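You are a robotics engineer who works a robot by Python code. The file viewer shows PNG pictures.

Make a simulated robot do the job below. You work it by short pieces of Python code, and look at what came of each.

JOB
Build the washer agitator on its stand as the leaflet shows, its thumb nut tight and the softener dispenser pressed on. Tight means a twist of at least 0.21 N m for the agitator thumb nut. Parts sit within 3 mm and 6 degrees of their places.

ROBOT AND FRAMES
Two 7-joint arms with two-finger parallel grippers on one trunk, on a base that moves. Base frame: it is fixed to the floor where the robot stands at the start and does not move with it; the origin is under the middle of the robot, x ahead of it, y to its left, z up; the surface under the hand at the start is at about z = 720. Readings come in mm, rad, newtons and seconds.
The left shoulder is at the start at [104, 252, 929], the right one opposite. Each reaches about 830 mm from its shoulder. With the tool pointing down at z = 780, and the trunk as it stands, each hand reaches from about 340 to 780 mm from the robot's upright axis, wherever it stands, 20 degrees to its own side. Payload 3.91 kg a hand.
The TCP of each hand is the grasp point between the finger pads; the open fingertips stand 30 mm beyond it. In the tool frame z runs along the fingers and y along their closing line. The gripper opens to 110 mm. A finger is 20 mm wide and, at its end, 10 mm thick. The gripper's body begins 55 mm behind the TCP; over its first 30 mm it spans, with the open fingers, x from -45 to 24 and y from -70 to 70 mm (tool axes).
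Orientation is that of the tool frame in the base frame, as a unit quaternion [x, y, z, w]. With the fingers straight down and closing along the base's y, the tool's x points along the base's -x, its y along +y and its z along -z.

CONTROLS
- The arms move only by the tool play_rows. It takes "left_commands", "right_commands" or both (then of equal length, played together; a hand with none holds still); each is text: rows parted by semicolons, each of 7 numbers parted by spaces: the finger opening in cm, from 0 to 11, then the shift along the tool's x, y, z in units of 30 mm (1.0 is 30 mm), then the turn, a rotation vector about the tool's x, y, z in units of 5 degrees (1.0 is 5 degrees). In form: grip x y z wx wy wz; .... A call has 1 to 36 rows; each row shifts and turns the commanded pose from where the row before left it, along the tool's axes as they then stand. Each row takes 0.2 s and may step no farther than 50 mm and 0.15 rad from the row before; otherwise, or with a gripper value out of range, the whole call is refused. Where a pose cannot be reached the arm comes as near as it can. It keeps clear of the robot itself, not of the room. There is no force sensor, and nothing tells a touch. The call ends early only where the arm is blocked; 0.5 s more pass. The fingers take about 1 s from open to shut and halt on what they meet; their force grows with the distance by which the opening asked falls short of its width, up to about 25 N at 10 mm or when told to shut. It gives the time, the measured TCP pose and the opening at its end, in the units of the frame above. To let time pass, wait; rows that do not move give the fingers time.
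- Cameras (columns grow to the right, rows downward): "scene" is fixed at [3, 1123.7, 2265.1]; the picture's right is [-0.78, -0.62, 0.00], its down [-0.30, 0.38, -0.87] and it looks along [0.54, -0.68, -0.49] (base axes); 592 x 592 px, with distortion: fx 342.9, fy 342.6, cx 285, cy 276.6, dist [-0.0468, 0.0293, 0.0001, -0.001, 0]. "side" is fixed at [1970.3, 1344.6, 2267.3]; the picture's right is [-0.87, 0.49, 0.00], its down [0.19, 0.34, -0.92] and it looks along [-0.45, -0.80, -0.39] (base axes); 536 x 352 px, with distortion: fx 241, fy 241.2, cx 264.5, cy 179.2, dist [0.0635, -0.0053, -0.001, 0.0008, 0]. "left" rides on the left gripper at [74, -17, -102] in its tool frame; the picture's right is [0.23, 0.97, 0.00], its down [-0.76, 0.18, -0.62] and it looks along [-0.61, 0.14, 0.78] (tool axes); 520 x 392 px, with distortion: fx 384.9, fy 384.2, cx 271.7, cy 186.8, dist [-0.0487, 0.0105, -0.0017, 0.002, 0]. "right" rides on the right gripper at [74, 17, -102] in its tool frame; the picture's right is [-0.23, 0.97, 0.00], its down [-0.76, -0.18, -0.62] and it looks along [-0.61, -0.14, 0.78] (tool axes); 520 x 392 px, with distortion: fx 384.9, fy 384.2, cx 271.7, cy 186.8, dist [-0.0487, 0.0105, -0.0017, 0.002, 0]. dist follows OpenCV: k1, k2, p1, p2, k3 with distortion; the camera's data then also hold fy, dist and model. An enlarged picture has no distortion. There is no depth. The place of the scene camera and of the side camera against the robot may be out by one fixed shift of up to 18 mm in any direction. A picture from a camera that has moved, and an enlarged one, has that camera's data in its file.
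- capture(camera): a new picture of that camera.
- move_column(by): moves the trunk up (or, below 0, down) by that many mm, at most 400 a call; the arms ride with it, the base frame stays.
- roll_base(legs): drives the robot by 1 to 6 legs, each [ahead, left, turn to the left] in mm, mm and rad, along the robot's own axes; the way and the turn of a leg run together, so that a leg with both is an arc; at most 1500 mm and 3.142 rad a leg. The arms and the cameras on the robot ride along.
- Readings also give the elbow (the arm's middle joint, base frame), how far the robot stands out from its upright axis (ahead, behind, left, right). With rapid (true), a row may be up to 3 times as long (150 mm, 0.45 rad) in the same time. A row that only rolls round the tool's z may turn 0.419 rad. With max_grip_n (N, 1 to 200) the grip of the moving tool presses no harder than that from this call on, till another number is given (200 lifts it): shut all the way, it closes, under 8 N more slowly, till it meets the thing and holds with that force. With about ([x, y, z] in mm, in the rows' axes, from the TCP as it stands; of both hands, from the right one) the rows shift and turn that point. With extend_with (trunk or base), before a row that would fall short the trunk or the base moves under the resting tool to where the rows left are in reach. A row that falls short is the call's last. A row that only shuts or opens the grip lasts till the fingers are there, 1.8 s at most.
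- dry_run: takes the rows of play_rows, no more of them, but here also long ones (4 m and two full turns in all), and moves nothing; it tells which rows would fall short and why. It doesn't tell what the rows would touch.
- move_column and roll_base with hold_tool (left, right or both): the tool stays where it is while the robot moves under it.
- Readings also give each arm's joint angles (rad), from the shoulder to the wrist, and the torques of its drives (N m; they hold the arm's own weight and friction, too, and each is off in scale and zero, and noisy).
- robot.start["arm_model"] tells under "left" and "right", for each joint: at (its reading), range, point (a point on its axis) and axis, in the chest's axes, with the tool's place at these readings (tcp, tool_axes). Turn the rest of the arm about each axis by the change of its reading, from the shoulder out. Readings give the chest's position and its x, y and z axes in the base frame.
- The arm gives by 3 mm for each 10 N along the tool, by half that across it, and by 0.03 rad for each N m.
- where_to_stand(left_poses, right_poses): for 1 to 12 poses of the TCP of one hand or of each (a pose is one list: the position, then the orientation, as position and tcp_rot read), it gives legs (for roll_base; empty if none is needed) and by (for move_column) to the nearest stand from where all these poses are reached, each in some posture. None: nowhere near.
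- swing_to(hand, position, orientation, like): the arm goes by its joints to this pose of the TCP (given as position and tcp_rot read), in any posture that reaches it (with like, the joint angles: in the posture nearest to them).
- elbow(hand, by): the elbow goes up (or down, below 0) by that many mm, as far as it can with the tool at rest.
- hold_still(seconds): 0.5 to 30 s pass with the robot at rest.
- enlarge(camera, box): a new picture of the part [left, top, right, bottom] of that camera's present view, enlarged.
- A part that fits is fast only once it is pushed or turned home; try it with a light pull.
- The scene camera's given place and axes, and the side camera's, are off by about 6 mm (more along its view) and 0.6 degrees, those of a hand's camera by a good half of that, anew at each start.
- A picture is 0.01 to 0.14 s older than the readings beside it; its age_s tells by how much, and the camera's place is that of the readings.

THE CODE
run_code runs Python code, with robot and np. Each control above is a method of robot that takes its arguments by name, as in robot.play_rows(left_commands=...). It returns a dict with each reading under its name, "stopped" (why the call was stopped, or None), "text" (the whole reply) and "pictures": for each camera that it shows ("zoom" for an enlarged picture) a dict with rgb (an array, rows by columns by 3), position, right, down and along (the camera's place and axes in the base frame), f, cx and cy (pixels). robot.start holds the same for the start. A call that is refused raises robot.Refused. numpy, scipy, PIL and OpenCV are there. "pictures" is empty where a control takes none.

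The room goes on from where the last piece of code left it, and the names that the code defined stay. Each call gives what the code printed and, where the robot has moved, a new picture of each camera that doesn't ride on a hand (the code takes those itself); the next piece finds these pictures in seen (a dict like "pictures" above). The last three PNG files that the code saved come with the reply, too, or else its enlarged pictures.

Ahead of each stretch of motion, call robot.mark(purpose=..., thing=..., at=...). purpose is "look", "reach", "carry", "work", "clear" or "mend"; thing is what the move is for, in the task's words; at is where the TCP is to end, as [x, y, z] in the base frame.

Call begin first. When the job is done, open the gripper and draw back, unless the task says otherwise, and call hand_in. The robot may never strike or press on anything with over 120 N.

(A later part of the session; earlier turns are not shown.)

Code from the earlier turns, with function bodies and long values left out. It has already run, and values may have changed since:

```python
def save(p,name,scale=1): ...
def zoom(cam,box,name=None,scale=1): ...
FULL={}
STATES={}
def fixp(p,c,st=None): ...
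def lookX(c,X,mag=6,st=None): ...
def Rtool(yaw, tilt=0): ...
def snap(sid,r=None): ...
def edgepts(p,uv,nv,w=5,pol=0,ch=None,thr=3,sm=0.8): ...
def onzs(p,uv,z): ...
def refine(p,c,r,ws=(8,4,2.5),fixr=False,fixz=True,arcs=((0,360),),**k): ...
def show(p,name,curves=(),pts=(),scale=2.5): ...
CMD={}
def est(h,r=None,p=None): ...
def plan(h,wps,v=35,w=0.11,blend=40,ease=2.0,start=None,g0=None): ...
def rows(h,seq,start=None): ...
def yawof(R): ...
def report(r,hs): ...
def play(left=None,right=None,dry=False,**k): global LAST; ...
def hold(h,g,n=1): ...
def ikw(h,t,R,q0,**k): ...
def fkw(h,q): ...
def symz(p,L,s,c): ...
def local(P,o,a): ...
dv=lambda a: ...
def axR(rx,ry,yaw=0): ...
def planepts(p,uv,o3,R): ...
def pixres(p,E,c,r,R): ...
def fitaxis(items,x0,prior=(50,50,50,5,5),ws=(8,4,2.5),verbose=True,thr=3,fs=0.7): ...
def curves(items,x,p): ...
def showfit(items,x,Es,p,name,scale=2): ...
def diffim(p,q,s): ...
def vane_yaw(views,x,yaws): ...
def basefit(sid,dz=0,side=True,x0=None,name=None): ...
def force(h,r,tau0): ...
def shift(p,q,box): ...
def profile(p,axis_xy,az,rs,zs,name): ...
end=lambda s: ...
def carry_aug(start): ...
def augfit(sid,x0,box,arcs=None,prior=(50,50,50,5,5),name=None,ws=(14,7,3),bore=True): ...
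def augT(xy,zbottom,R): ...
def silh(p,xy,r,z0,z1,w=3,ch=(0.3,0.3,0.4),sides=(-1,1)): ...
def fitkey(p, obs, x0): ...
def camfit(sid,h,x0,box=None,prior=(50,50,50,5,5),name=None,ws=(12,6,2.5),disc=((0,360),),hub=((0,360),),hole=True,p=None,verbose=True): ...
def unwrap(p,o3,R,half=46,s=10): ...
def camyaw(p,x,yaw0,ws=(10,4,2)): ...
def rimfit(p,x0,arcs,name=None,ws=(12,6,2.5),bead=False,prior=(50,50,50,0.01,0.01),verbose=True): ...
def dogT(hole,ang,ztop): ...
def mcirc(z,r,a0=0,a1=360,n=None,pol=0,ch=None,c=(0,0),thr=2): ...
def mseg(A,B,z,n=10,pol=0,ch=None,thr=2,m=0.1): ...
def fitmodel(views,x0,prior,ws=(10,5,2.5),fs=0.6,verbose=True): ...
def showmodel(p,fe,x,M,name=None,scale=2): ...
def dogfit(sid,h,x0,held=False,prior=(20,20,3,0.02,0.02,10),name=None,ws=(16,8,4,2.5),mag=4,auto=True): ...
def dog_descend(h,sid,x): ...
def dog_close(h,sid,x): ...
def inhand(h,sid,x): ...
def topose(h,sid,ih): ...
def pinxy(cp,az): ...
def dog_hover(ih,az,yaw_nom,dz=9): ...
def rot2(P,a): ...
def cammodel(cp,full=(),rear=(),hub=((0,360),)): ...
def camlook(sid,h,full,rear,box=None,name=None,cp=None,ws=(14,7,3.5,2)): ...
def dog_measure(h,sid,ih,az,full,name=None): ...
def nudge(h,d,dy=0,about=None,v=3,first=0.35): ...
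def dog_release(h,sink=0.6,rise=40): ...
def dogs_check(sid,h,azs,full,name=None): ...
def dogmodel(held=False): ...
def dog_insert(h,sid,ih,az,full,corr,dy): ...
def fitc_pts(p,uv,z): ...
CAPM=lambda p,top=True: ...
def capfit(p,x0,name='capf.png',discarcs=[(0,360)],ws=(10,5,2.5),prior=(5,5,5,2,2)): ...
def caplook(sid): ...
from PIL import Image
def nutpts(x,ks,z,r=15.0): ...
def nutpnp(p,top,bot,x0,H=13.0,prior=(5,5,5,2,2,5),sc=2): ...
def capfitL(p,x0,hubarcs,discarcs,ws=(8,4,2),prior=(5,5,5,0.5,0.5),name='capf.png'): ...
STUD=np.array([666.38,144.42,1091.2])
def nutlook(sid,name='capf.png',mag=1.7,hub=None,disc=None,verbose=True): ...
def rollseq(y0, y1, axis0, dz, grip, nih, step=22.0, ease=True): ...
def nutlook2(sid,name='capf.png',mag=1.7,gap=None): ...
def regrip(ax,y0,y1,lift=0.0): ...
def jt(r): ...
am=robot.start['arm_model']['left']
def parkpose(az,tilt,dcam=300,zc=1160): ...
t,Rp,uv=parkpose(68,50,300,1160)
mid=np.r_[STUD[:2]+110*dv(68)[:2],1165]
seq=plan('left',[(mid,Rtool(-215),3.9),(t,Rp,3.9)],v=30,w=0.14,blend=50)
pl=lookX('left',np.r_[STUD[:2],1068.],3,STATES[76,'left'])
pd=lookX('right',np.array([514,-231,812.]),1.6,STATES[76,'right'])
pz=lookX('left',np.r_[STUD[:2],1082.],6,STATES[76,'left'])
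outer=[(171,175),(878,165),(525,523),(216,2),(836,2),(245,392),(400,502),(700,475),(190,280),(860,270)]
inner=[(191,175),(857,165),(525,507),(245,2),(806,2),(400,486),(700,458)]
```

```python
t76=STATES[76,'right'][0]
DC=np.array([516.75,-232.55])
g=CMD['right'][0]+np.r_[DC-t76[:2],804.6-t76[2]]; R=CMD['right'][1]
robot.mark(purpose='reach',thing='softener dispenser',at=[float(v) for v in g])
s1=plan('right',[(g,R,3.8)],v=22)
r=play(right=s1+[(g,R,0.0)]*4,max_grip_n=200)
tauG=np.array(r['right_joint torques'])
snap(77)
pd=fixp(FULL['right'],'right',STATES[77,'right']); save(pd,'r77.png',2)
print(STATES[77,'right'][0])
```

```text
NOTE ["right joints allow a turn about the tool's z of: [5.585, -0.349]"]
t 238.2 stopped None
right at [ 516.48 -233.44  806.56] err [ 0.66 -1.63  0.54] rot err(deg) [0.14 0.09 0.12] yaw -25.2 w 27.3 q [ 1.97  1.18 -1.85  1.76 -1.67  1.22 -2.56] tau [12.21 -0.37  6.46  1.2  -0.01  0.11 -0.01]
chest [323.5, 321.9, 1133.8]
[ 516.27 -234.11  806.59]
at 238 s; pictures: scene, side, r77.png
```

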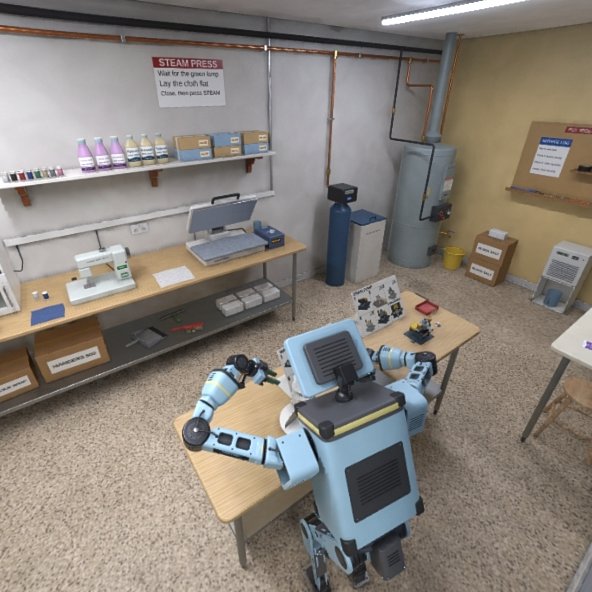

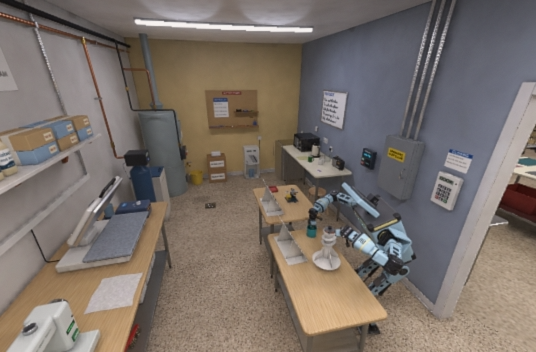

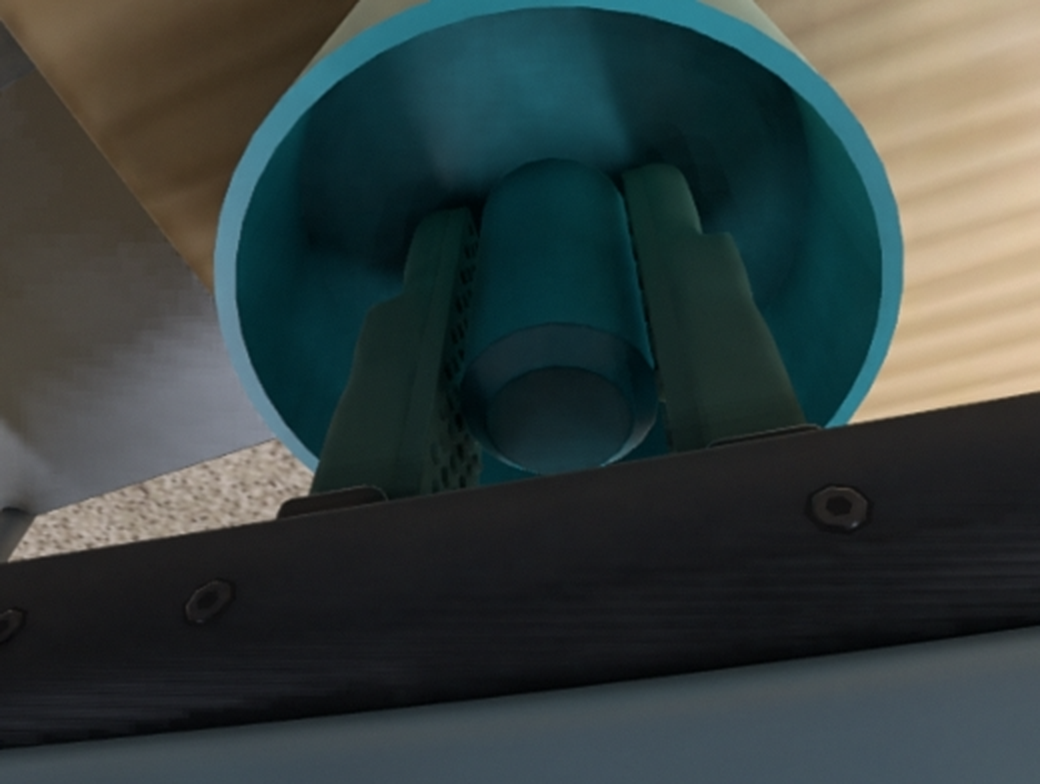

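```python
def dispfit(sid,x0,name='dispf.png',prior=(5,5,3,1.5,1.5),ws=(8,4,2)):
    t,R=STATES[sid,'right']
    p=fixp(zoom('right',[90,0,470,286]),'right',STATES[sid,'right'])
    items=[(p,90.5,51.5,[(35,120),(165,255)],0,None),(p,90.5,48.6,[(35,255)],0,None),(p,52.5,14,[(95,190)],0,None),(p,108.2,10,[(0,360)],0,None)]
    x,Es=fitaxis(items,x0,prior=prior,ws=ws,thr=1.5)
    if name: showfit(items,x,Es,p,name)
    return x
t77,R77=STATES[77,'right']
xd=dispfit(77,np.r_[t77[:2],719.7,0,0])
DIH=R77.T@(xd[:3]-t77); print('bottom in tool',DIH)
hov=np.array([665.8,144.3,1105+DIH[2]])
g0,R=CMD['right']
seq=plan('right',[(g0+[0,0,80],R,0),(np.array([535,-130,1060.]),R,0),(np.array([580,-5,1200.]),R,0),(hov+[0,0,6],R,0),(hov-[0,0,33],R,0)],v=[25,42,42,35,14],blend=30)
for s in seq: print(np.round(s[0],0), round(np.hypot(s[0][0]-665.8,s[0][1]-144.3)),round(s[0][2]-DIH[2]))
play(right=seq,dry=True)
```

```text
fit [ 515.37 -233.71  721.81    0.26    0.41] sd [0.13 0.14 0.06 0.09 0.08] [(54, -0.07, 0.21), (73, 0.28, 0.42), (28, 0.04, 0.2), (90, -0.04, 0.35)]
bottom in tool [ 1.01 -0.22 84.78]
[ 516. -232.  812.] 405 727
[ 516. -232.  831.] 405 746
[ 516. -232.  856.] 405 771
[ 516. -229.  880.] 402 795
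[ 519. -215.  915.] 388 831
[ 523. -194.  951.] 367 866
[ 527. -173.  987.] 346 902
[ 531. -152. 1023.] 325 938
[ 536. -130. 1058.] 303 973
[ 544. -104. 1089.] 276 1004
[ 554.  -77. 1119.] 248 1035
[ 564.  -50. 1150.] 219 1065
[ 574.  -23. 1180.] 191 1095
[ 588.    8. 1198.] 157 1113
[ 605.   38. 1199.] 123 1114
[ 622.   68. 1198.] 88 1113
[ 639.   98. 1197.] 53 1112
[ 657.  128. 1196.] 19 1111
[ 665.  144. 1184.] 1 1100
[ 666.  144. 1171.] 0 1086
[ 666.  144. 1160.] 0 1075
[ 666.  144. 1157.] 0 1072
22 rows: every row is in reach
at 238 s; pictures: scene, side, dispf.png
```

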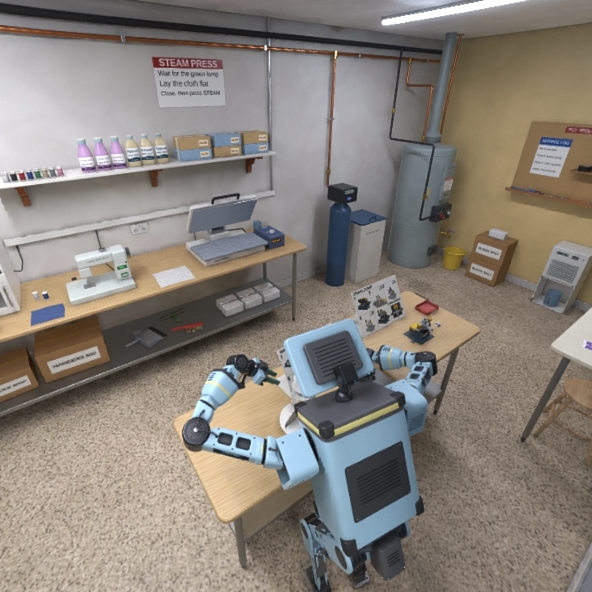

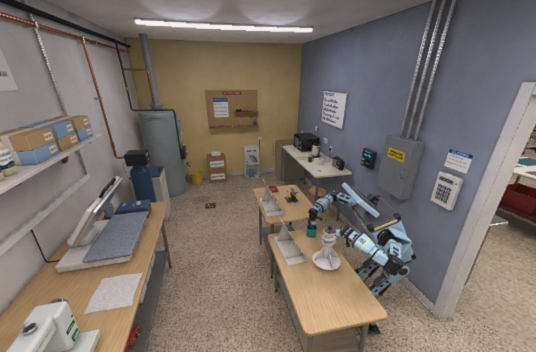

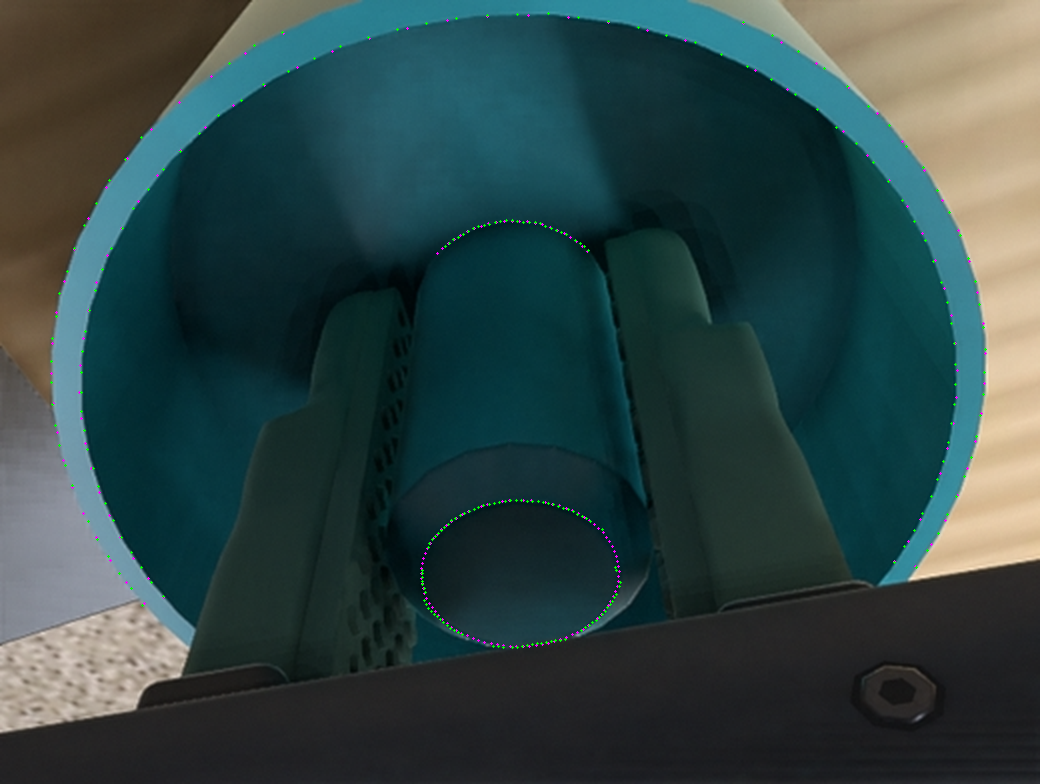

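```python
DB=86.9
hv=np.array([665.4,145.2,1065+DB])
seq=plan('right',[(g0+[0,0,80],R,0),(np.array([535,-130,1060.]),R,0),(np.array([580,-5,1202.]),R,0),(np.r_[hv[:2],1200.],R,0),(hv,R,0)],v=[25,42,42,32,14],blend=25)
for s in seq[-10:]: print(np.round(s[0],0), round(np.hypot(s[0][0]-665.8,s[0][1]-144.3)),round(s[0][2]-DB))
robot.mark(purpose='carry',thing='softener dispenser',at=[float(hv[0]),float(hv[1]),1145.0])
r=play(right=seq)
tauH=np.array(r['right_joint torques'])
snap(78)
def flip(p,name): Image.fromarray(p['rgb'][::-1,::-1].copy()).resize((1040,784),Image.LANCZOS).save(name)
pl=lookX('left',np.r_[STUD[:2],1062.],3,STATES[78,'left']); save(pl,'side78.png',2)
save(FULL['right'],'r78.png',2)
print(STATES[78,'right'][0])
```

```text
[ 587.    7. 1201.] 159 1114
[ 602.   35. 1201.] 127 1115
[ 618.   62. 1201.] 95 1114
[ 634.   90. 1201.] 63 1114
[ 650.  118. 1200.] 31 1113
[ 663.  141. 1193.] 4 1106
[ 665.  145. 1180.] 1 1093
[ 665.  145. 1166.] 1 1079
[ 665.  145. 1155.] 1 1068
[ 665.  145. 1152.] 1 1065
NOTE ["right joints allow a turn about the tool's z of: [5.061, -1.222]"]
t 243.2 stopped None
right at [ 665.4   144.   1152.13] err [-0.   -1.2   0.23] rot err(deg) [0.14 0.09 0.01] yaw -25.3 w 27.3 q [ 2.56  0.23 -1.53  1.58 -1.07  1.71 -1.78] tau [14.98  0.99  5.98 -2.84 -0.04  0.04 -0.01]
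chest [323.4, 321.9, 1133.8]
[ 664.96  144.56 1152.11]
at 243 s; pictures: scene, side, side78.png, r78.png
```

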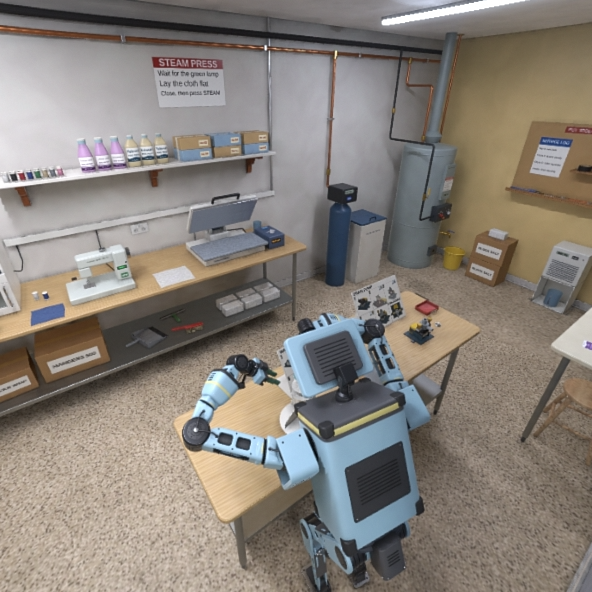

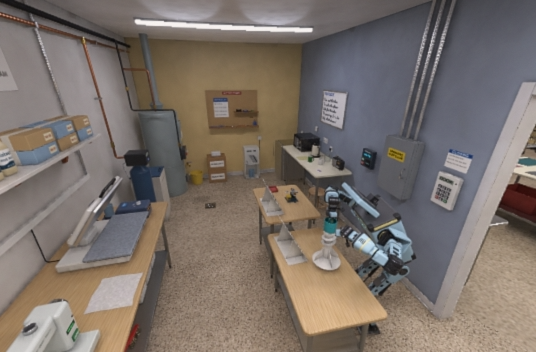

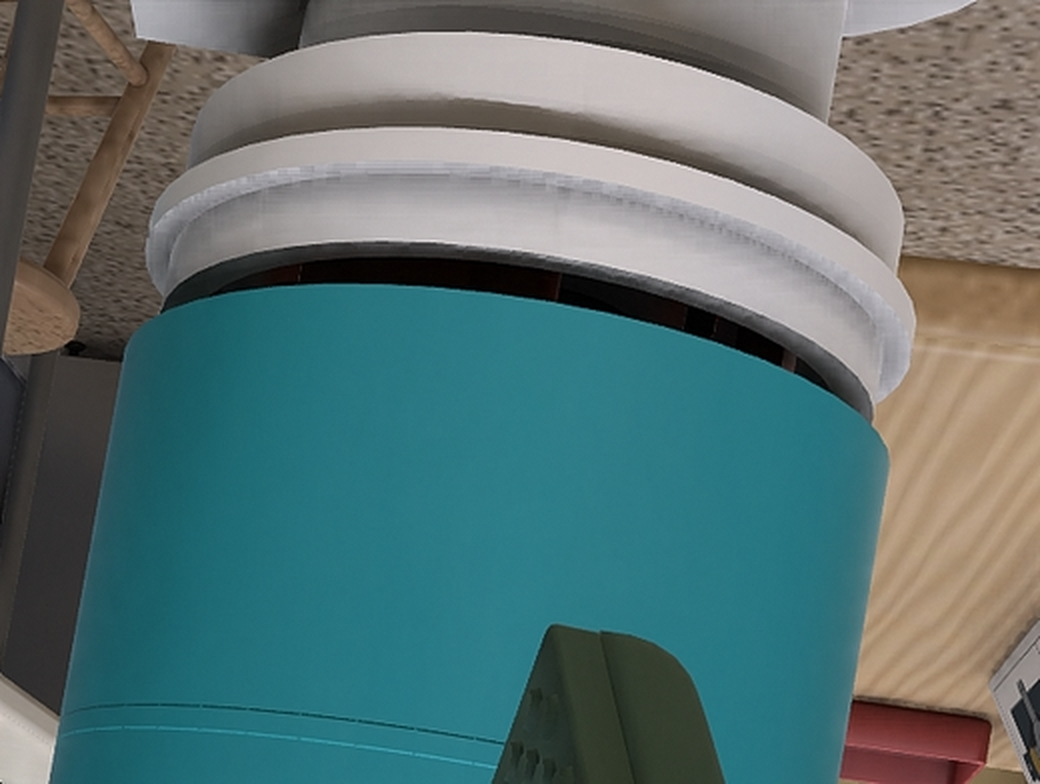

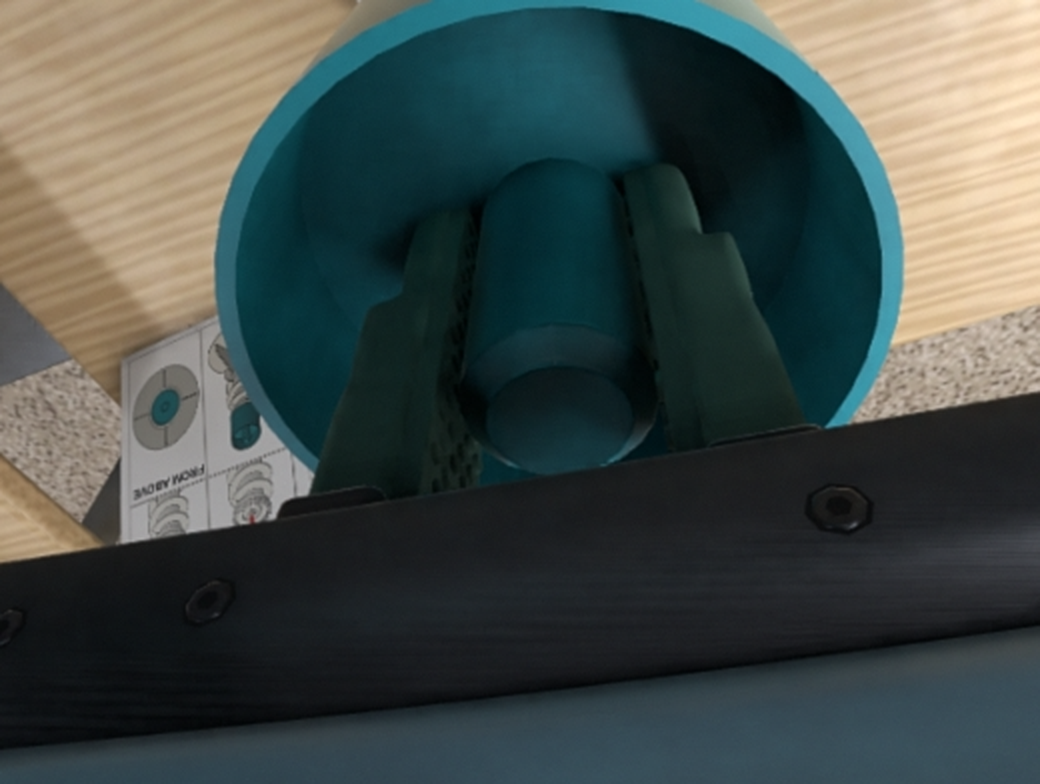

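```python
def seamlook(sid,zb,name='seam.png',rim=True,xa0=None):
    p=lookX('left',np.r_[STUD[:2],1058.],3,STATES[sid,'left'])
    A=[(-8,144)]
    it1=[(p,-12.0,51.5,A,0,None)]
    it1=[(p,-12.2,51.5,[(-8,144)],0,None)]+([(p,0,48.03,[(-6,142)],0,None)] if rim else [])
    xa,Ea=fitaxis(it1,np.r_[665.8,144.3,1059.,0,0] if xa0 is None else xa0,prior=(3,3,3,0.3,0.3),ws=(14,7,3,2),thr=2)
    it2=[(p,0,51.5,[(-10,146)],0,None)]
    xb,Eb=fitaxis(it2,np.r_[xa[:2],xa[2]+zb,xa[3:5]],prior=(3,3,3,0.3,0.3),ws=(14,7,3,2),thr=2)
    showfit(it1,xa,Ea,p,'seamA.png'); showfit(it2,xb,Eb,p,name)
    d=xb[:3]-xa[:3]
    print('disp-rim',d,'lateral(az-22)',d[:2]@dv(-22)[:2],'depth(az68)',d[:2]@dv(68)[:2])
    return xa,xb,p
xa,xb,p=seamlook(78,6)
t78,R78=STATES[78,'right']
kb=t78+R78@np.r_[DIH[:2],DB]; d=kb-np.array([665.54,144.35,1059.1]); print('kin',d,d[:2]@dv(-22)[:2],d[:2]@dv(68)[:2])
```

```text
fit [ 664.    142.51 1059.49    0.3     0.03] sd [0.33 0.73 0.51 0.28 0.15] [(50, 0.11, 0.13), (48, -0.11, 0.12)]
fit [ 663.7   142.94 1066.02    0.32    0.1 ] sd [0.33 0.73 0.44 0.24 0.15] [(50, 0.0, 0.07)]
disp-rim [-0.3   0.43  6.53] lateral(az-22) -0.44360757395629585 depth(az68) 0.2842336337667719
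kin [-1.45  0.96  6.11] -1.7005135846609454 0.34518963688770965
at 243 s; pictures: seamA.png, seam.png
```

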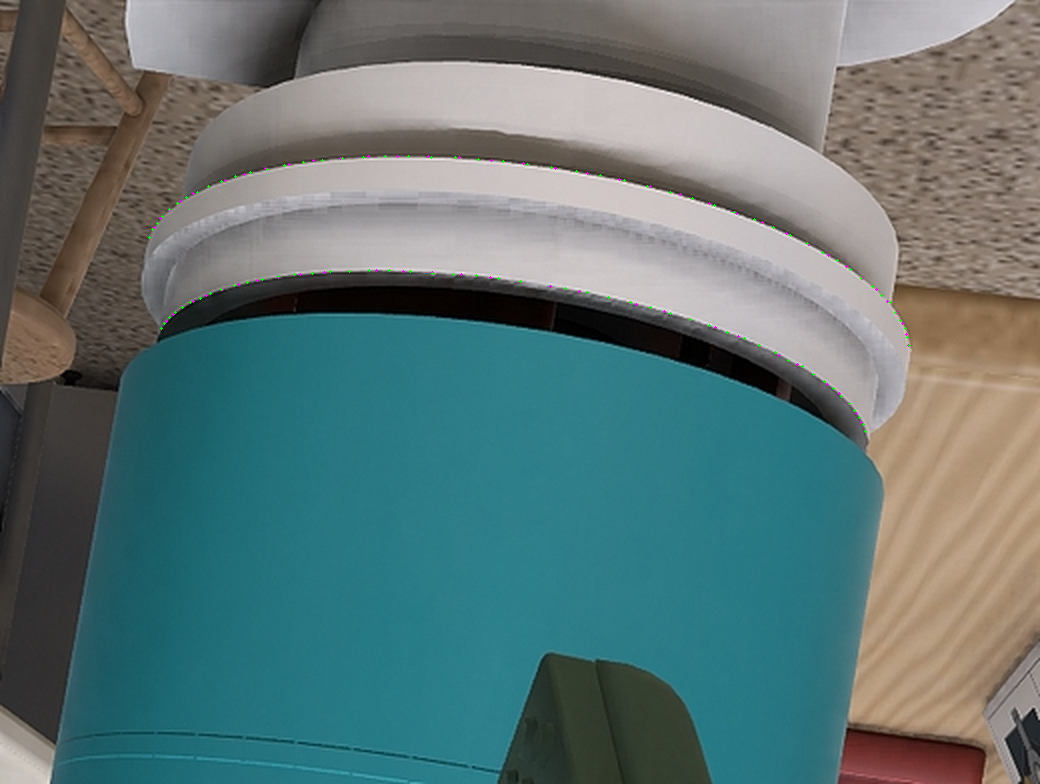

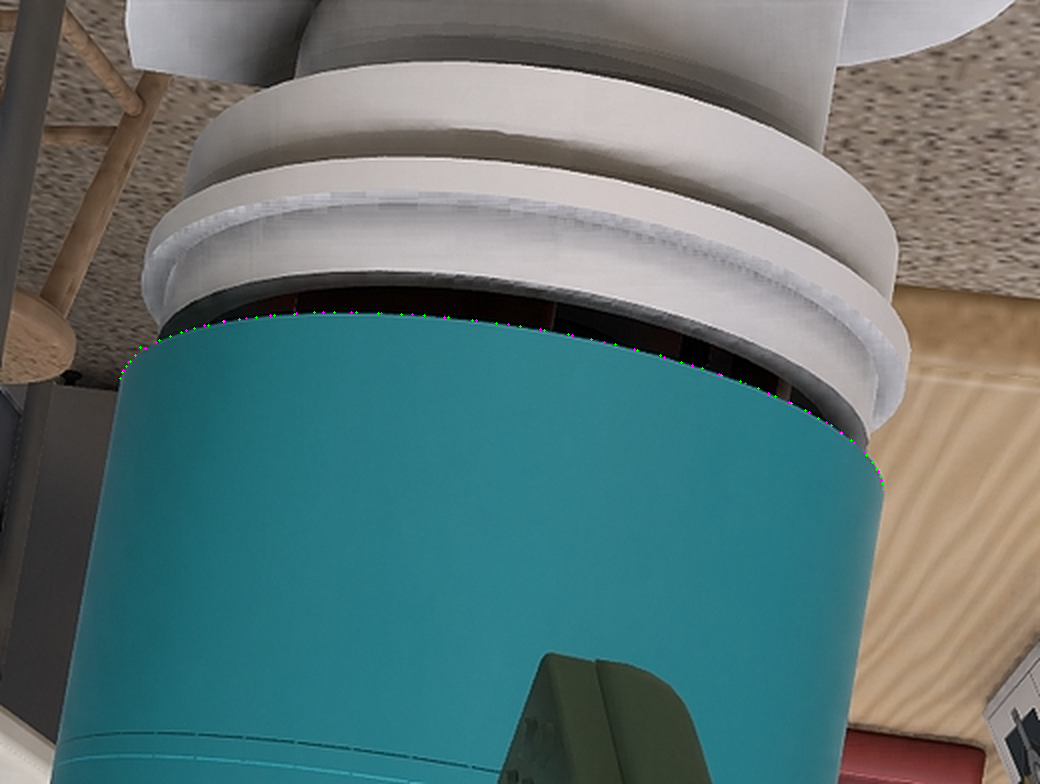

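```python
g=CMD['right'][0]
r=play(right=plan('right',[(g+[0.3,-0.4,-5.0],None,0)],v=3))
tauH=np.array(r['right_joint torques'])
snap(79)
xa79,xb,p=seamlook(79,1.5,rim=False,xa0=xa)
t,R_=STATES[79,'right']
kb=t+R_@np.r_[DIH[:2],DB]; d=kb-np.array([665.54,144.35,1059.1]); print('kin',d,d[:2]@dv(-22)[:2],d[:2]@dv(68)[:2])
```

```text
NOTE ["right joints allow a turn about the tool's z of: [5.061, -1.222]"]
t 244.3 stopped None
right at [ 665.75  144.11 1148.22] err [ 0.05 -0.69  1.32] rot err(deg) [0.14 0.09 0.12] yaw -25.2 w 27.3 q [ 2.55  0.23 -1.53  1.58 -1.08  1.7  -1.77] tau [14.76  1.05  6.12 -2.48 -0.14 -0.04  0.08]
chest [323.4, 321.9, 1133.8]
fit [ 664.46  143.06 1059.14    0.23    0.05] sd [0.37 0.83 0.56 0.26 0.17] [(50, 0.01, 0.07)]
fit [ 664.5   143.59 1062.08    0.3     0.08] sd [0.34 0.75 0.48 0.26 0.16] [(49, 0.02, 0.06)]
disp-rim [0.04 0.54 2.94] lateral(az-22) -0.1658447147250612 depth(az68) 0.5102837131954784
kin [-0.74  0.29  2.23] -0.7965844128300071 -0.010792897395968818
at 244 s; pictures: scene, side, seamA.png, seam.png
```

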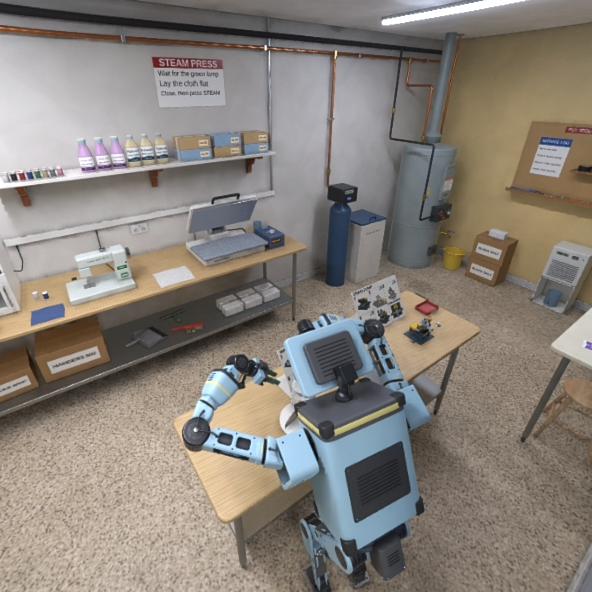

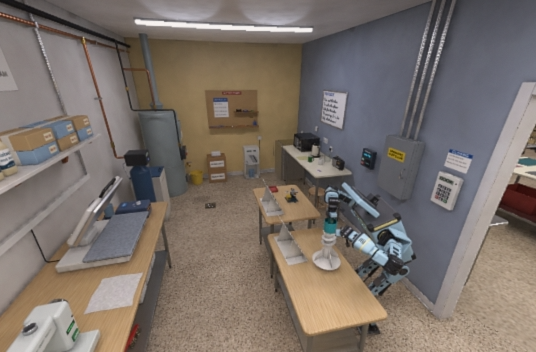

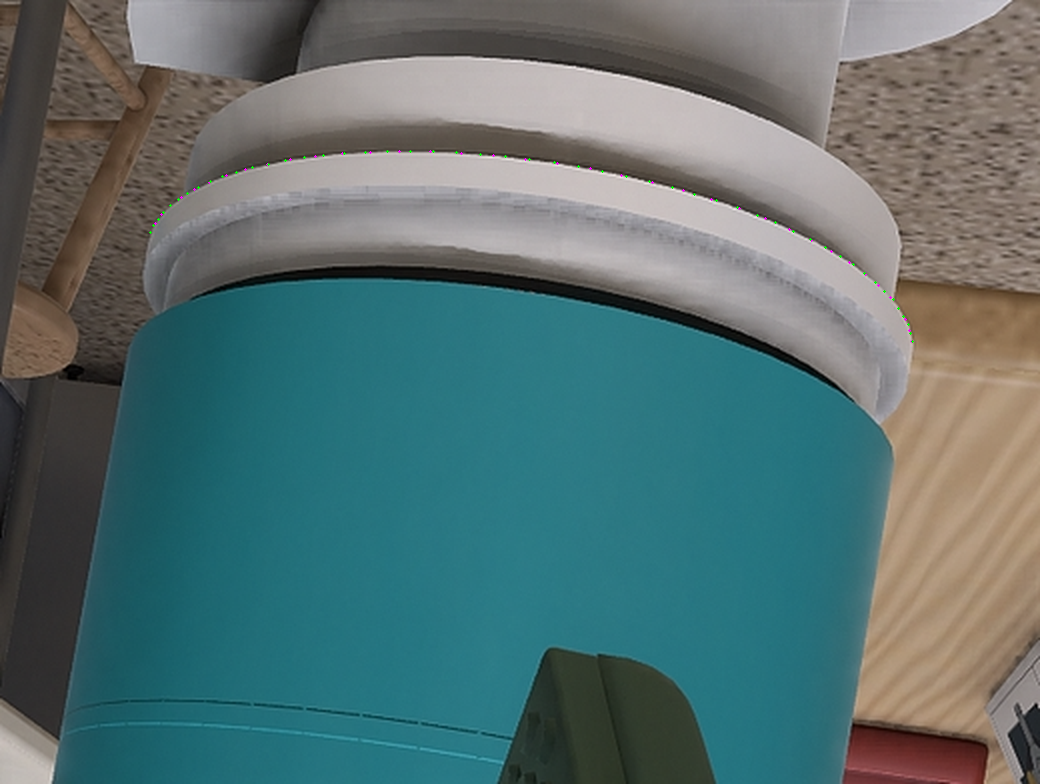

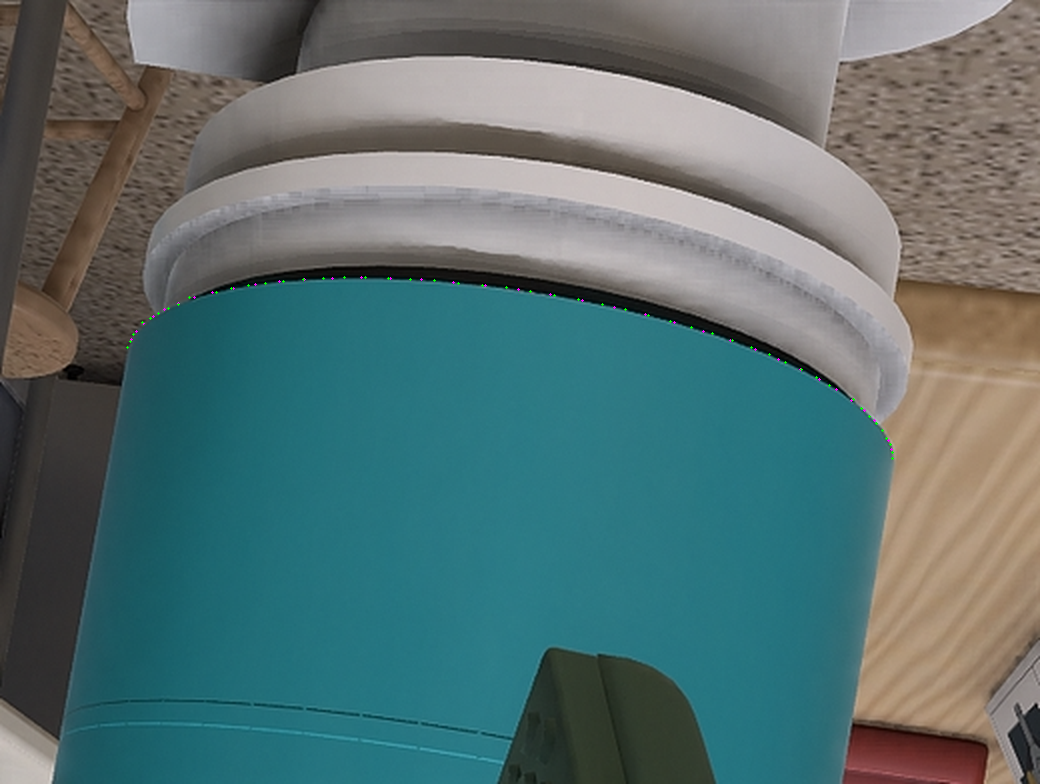

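```python
g=CMD['right'][0]
robot.mark(purpose='work',thing='softener dispenser',at=[float(g[0]),float(g[1]),1137.5])
r=play(right=plan('right',[(g+[0.05,-0.2,-8.5],None,0)],v=2.8))
snap(80)
print(force('right',r,tauH)[:2])
t,R_=STATES[80,'right']; zb=t[2]-DB-1059.1+0.6; print(t,zb)
xa80,xb,p=seamlook(80,zb,rim=False,xa0=xa)
```

```text
NOTE ["right joints allow a turn about the tool's z of: [5.061, -1.222]"]
t 245.7 stopped None
right at [ 665.96  145.1  1139.41] err [0.21 0.5  1.01] rot err(deg) [0.14 0.09 0.12] yaw -25.2 w 27.3 q [ 2.54  0.23 -1.54  1.6  -1.09  1.69 -1.77] tau [15.19  1.34  6.4  -2.8  -0.03 -0.07  0.03]
chest [323.4, 321.8, 1133.8]
(array([ 0.19, -0.27,  1.22]), np.float64(1.2426162930702696))
[ 666.26  145.25 1139.1 ] -6.300382722068571
fit [ 664.45  142.99 1059.11    0.23    0.06] sd [0.37 0.84 0.56 0.27 0.17] [(50, 0.0, 0.07)]
fit [ 664.5   143.19 1051.01    0.16    0.11] sd [0.33 0.74 0.51 0.26 0.16] [(49, -0.0, 0.09)]
disp-rim [ 0.05  0.2  -8.1 ] lateral(az-22) -0.02989118683107516 depth(az68) 0.20166370836235029
at 246 s; pictures: scene, side, seamA.png, seam.png
```

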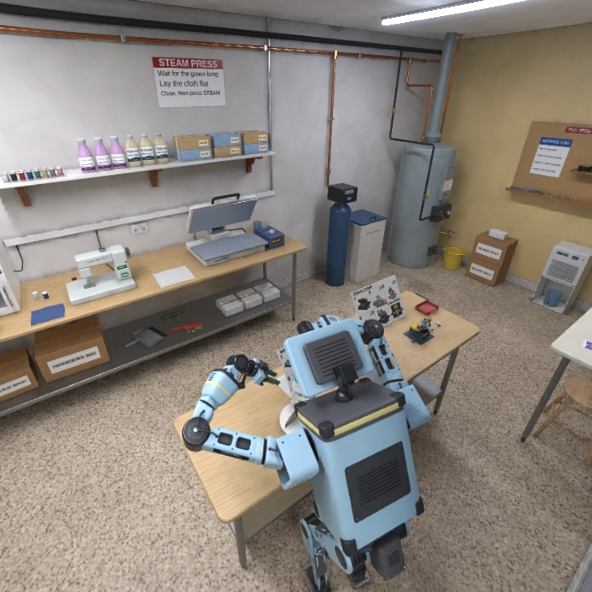

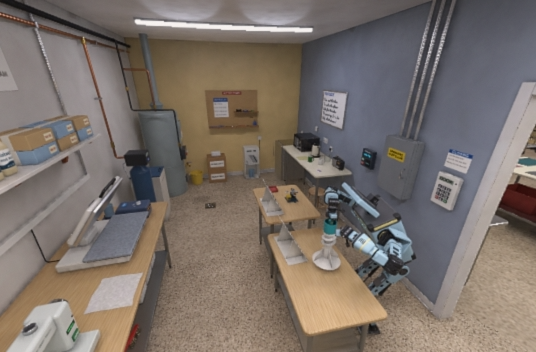

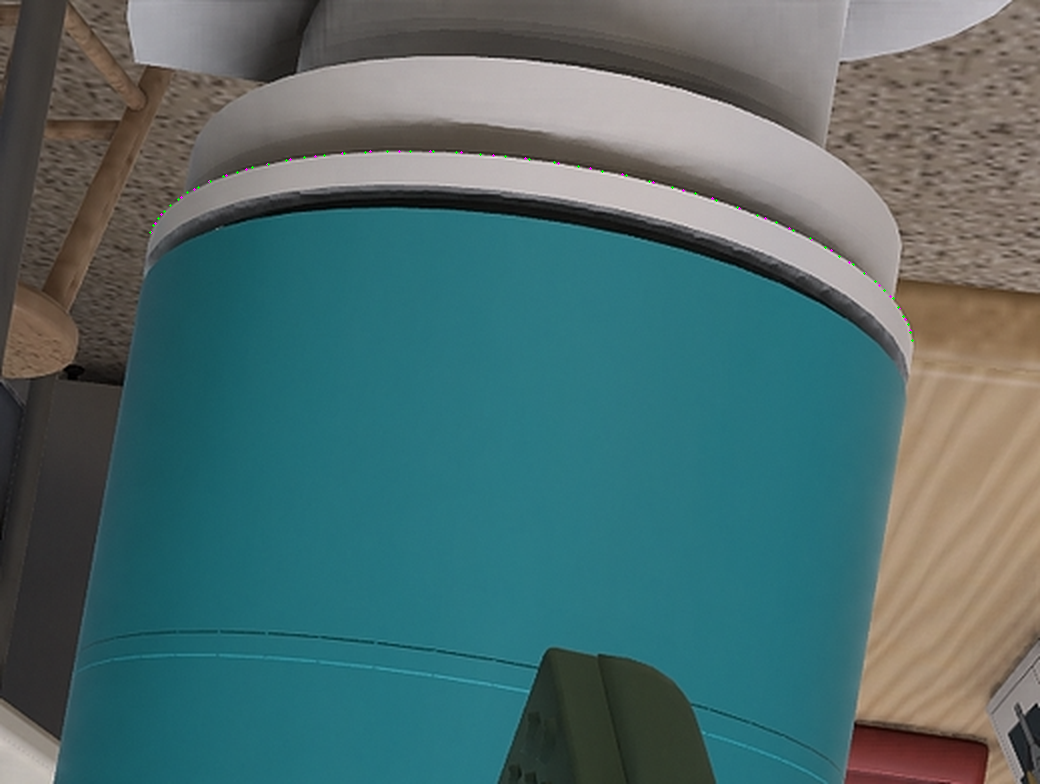

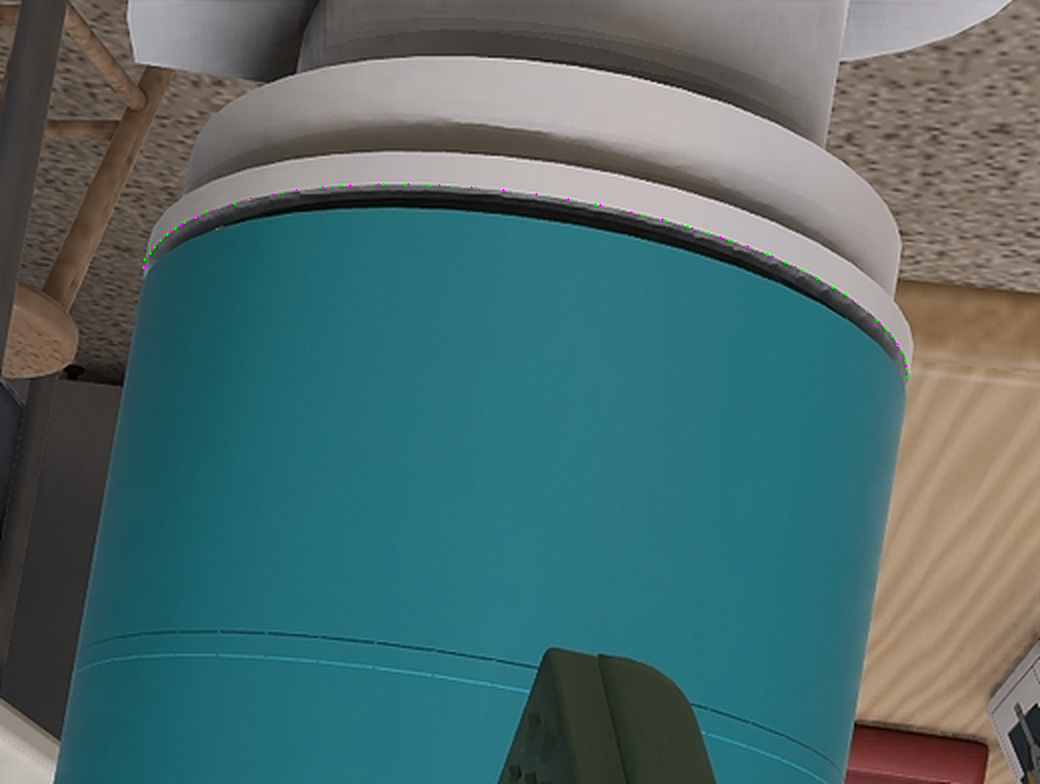

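```python
tauH=np.array(r['right_joint torques'])
g80=CMD['right'][0].copy()
def gaplook(sid,name='gap.png'):
    p=lookX('left',np.r_[STUD[:2],1058.],3,STATES[sid,'left']); save(p,name,2)
    im=p['rgb'].astype(float); out=[]
    for u in (100,200,300,400):
        col=im[:,u-1:u+2].mean(1); teal=(col[:,1]-col[:,0]>30)
        v=np.argmax(teal); out.append((u,int(v)))
    print('teal starts at',out)
    return p
gaplook(80)
r=play(right=plan('right',[(g80+[0,0,-9],None,0)],v=3))
snap(81)
print(force('right',r,tauH)[:2])
p=gaplook(81)
```

```text
teal starts at [(100, 117), (200, 103), (300, 115), (400, 146)]
NOTE ["right joints allow a turn about the tool's z of: [5.061, -1.222]"]
t 247.2 stopped None
right at [ 665.15  144.65 1137.8 ] err [-0.6   0.05  8.4 ] rot err(deg) [0.   0.   0.12] yaw -25.2 w 27.3 q [ 2.56  0.23 -1.56  1.6  -1.08  1.67 -1.77] tau [ 9.85 -1.06  2.04  0.1   0.18 -0.13  0.14]
chest [321.6, 322.8, 1132.6]
(array([ -1.87,   1.19, -15.16]), np.float64(-15.335575014901462))
teal starts at [(100, 108), (200, 93), (300, 104), (400, 137)]
at 247 s; pictures: scene, side, gap.png
```

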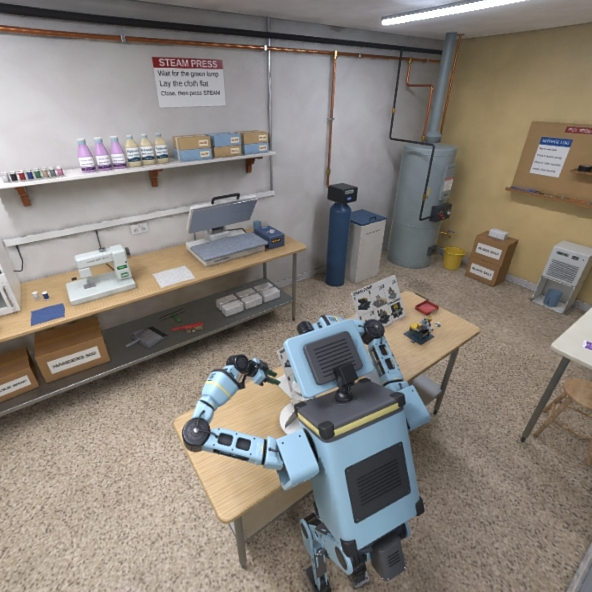

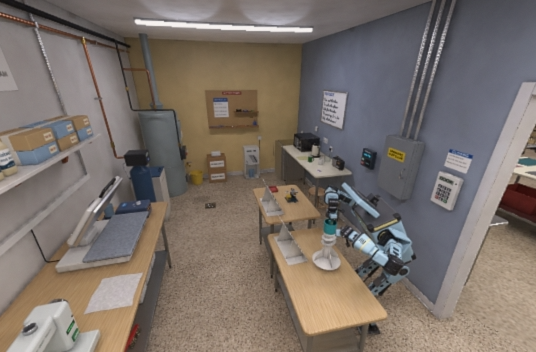

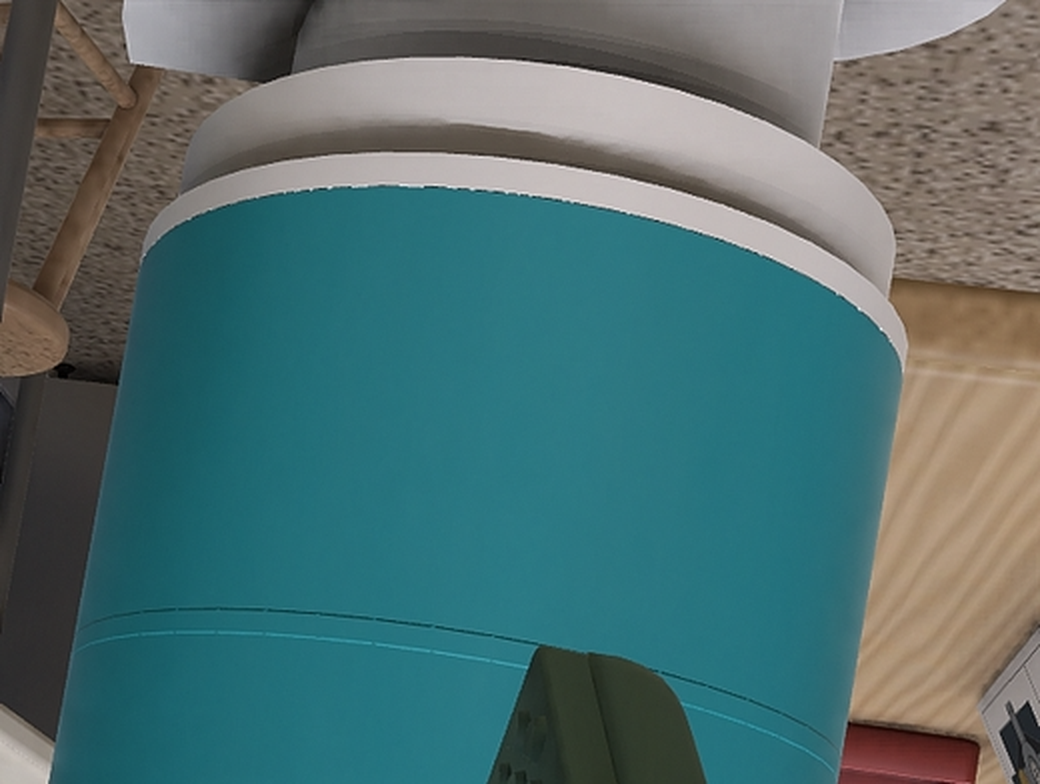

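```python
g=CMD['right'][0]
r=play(right=plan('right',[(np.r_[g[:2],1139.3],None,0)],v=4))
snap(82)
print(force('right',r,tauH)[:2])
p=gaplook(82)
```

```text
NOTE ["right joints allow a turn about the tool's z of: [5.061, -1.222]"]
t 248.4 stopped None
right at [ 665.38  144.66 1138.83] err [-0.37  0.06 -0.47] rot err(deg) [0.16 0.2  0.12] yaw -25.2 w 27.3 q [ 2.56  0.23 -1.55  1.6  -1.08  1.68 -1.77] tau [17.55  1.63  7.81 -3.15 -0.19  0.08  0.07]
chest [322.8, 322.9, 1132.3]
(array([-0.97,  0.25,  5.41]), np.float64(5.3229490120592144))
teal starts at [(100, 112), (200, 97), (300, 108), (400, 140)]
at 248 s; pictures: scene, side, gap.png
```

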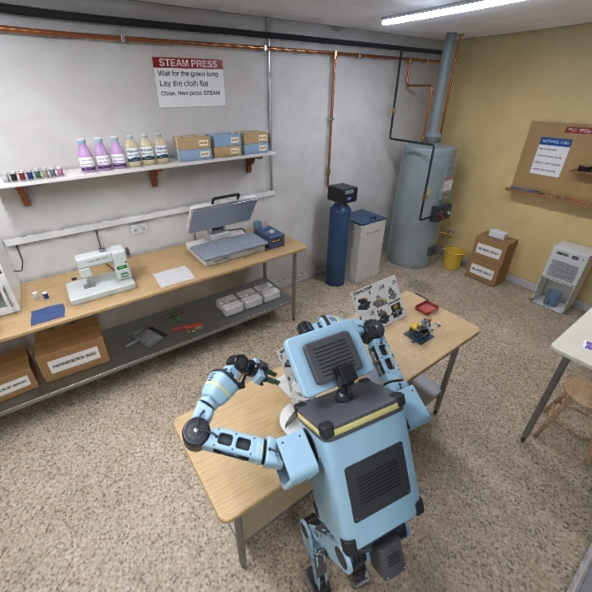

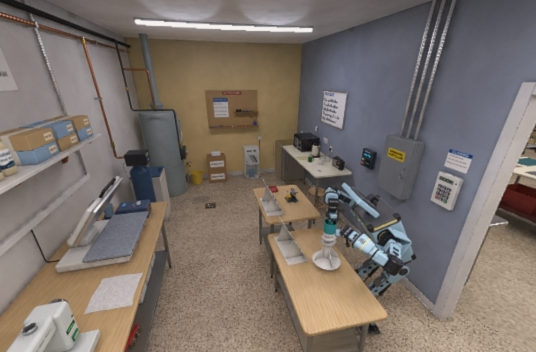

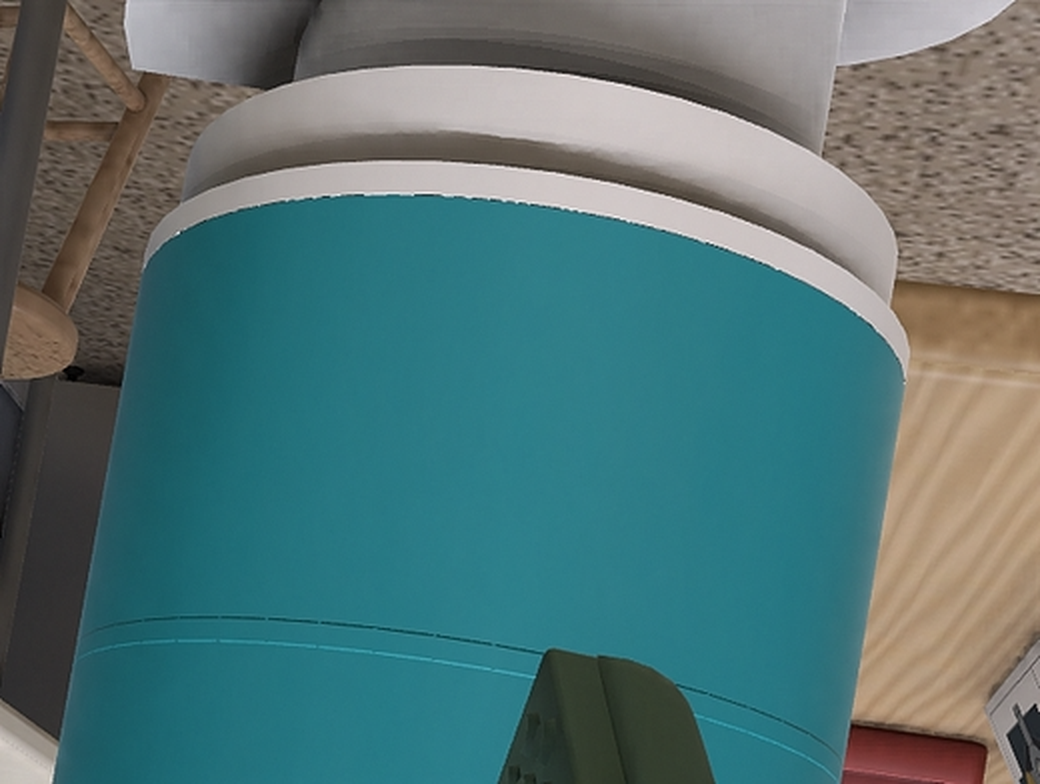

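```python
xd82=dispfit(82,np.r_[(STATES[82,'right'][0]+STATES[82,'right'][1]@DIH),0.3,0.4],name=None)
print('in hand',STATES[82,'right'][1].T@(xd82[:3]-STATES[82,'right'][0]),DIH)
g=CMD['right'][0]
r=play(right=plan('right',[(g+[0,0,2.5],None,0)],v=2.5))
snap(83)
print(force('right',r,tauH)[:2])
p=gaplook(83)
xd83=dispfit(83,np.r_[(STATES[83,'right'][0]+STATES[83,'right'][1]@DIH),0.3,0.4],name=None)
print('in hand',STATES[83,'right'][1].T@(xd83[:3]-STATES[83,'right'][0]),DIH)
```

```text
fit [ 664.5   144.34 1053.61    0.37    0.45] sd [0.13 0.13 0.06 0.08 0.08] [(58, -0.12, 0.26), (73, 0.28, 0.36), (29, -0.04, 0.16), (102, 0.14, 0.44)]
in hand [ 1.02 -0.13 84.79] [ 1.01 -0.22 84.78]
NOTE ["right joints allow a turn about the tool's z of: [5.061, -1.222]"]
t 249.5 stopped None
right at [ 666.12  145.01 1143.26] err [0.37 0.41 1.46] rot err(deg) [0.25 0.06 0.01] yaw -25.3 w 27.3 q [ 2.56  0.23 -1.55  1.59 -1.08  1.68 -1.78] tau [15.37  0.63  6.07 -2.58 -0.08  0.07  0.  ]
chest [322.7, 323.0, 1132.5]
(array([-0.31,  0.82, -0.54]), np.float64(-0.5730215737816376))
teal starts at [(100, 131), (200, 118), (300, 130), (400, 162)]
fit [ 665.82  145.06 1058.58    0.53    0.28] sd [0.13 0.13 0.06 0.08 0.08] [(56, -0.13, 0.24), (73, 0.27, 0.37), (29, -0.01, 0.16), (102, 0.11, 0.42)]
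in hand [ 1.02 -0.14 84.8 ] [ 1.01 -0.22 84.78]
at 250 s; pictures: scene, side, gap.png
```

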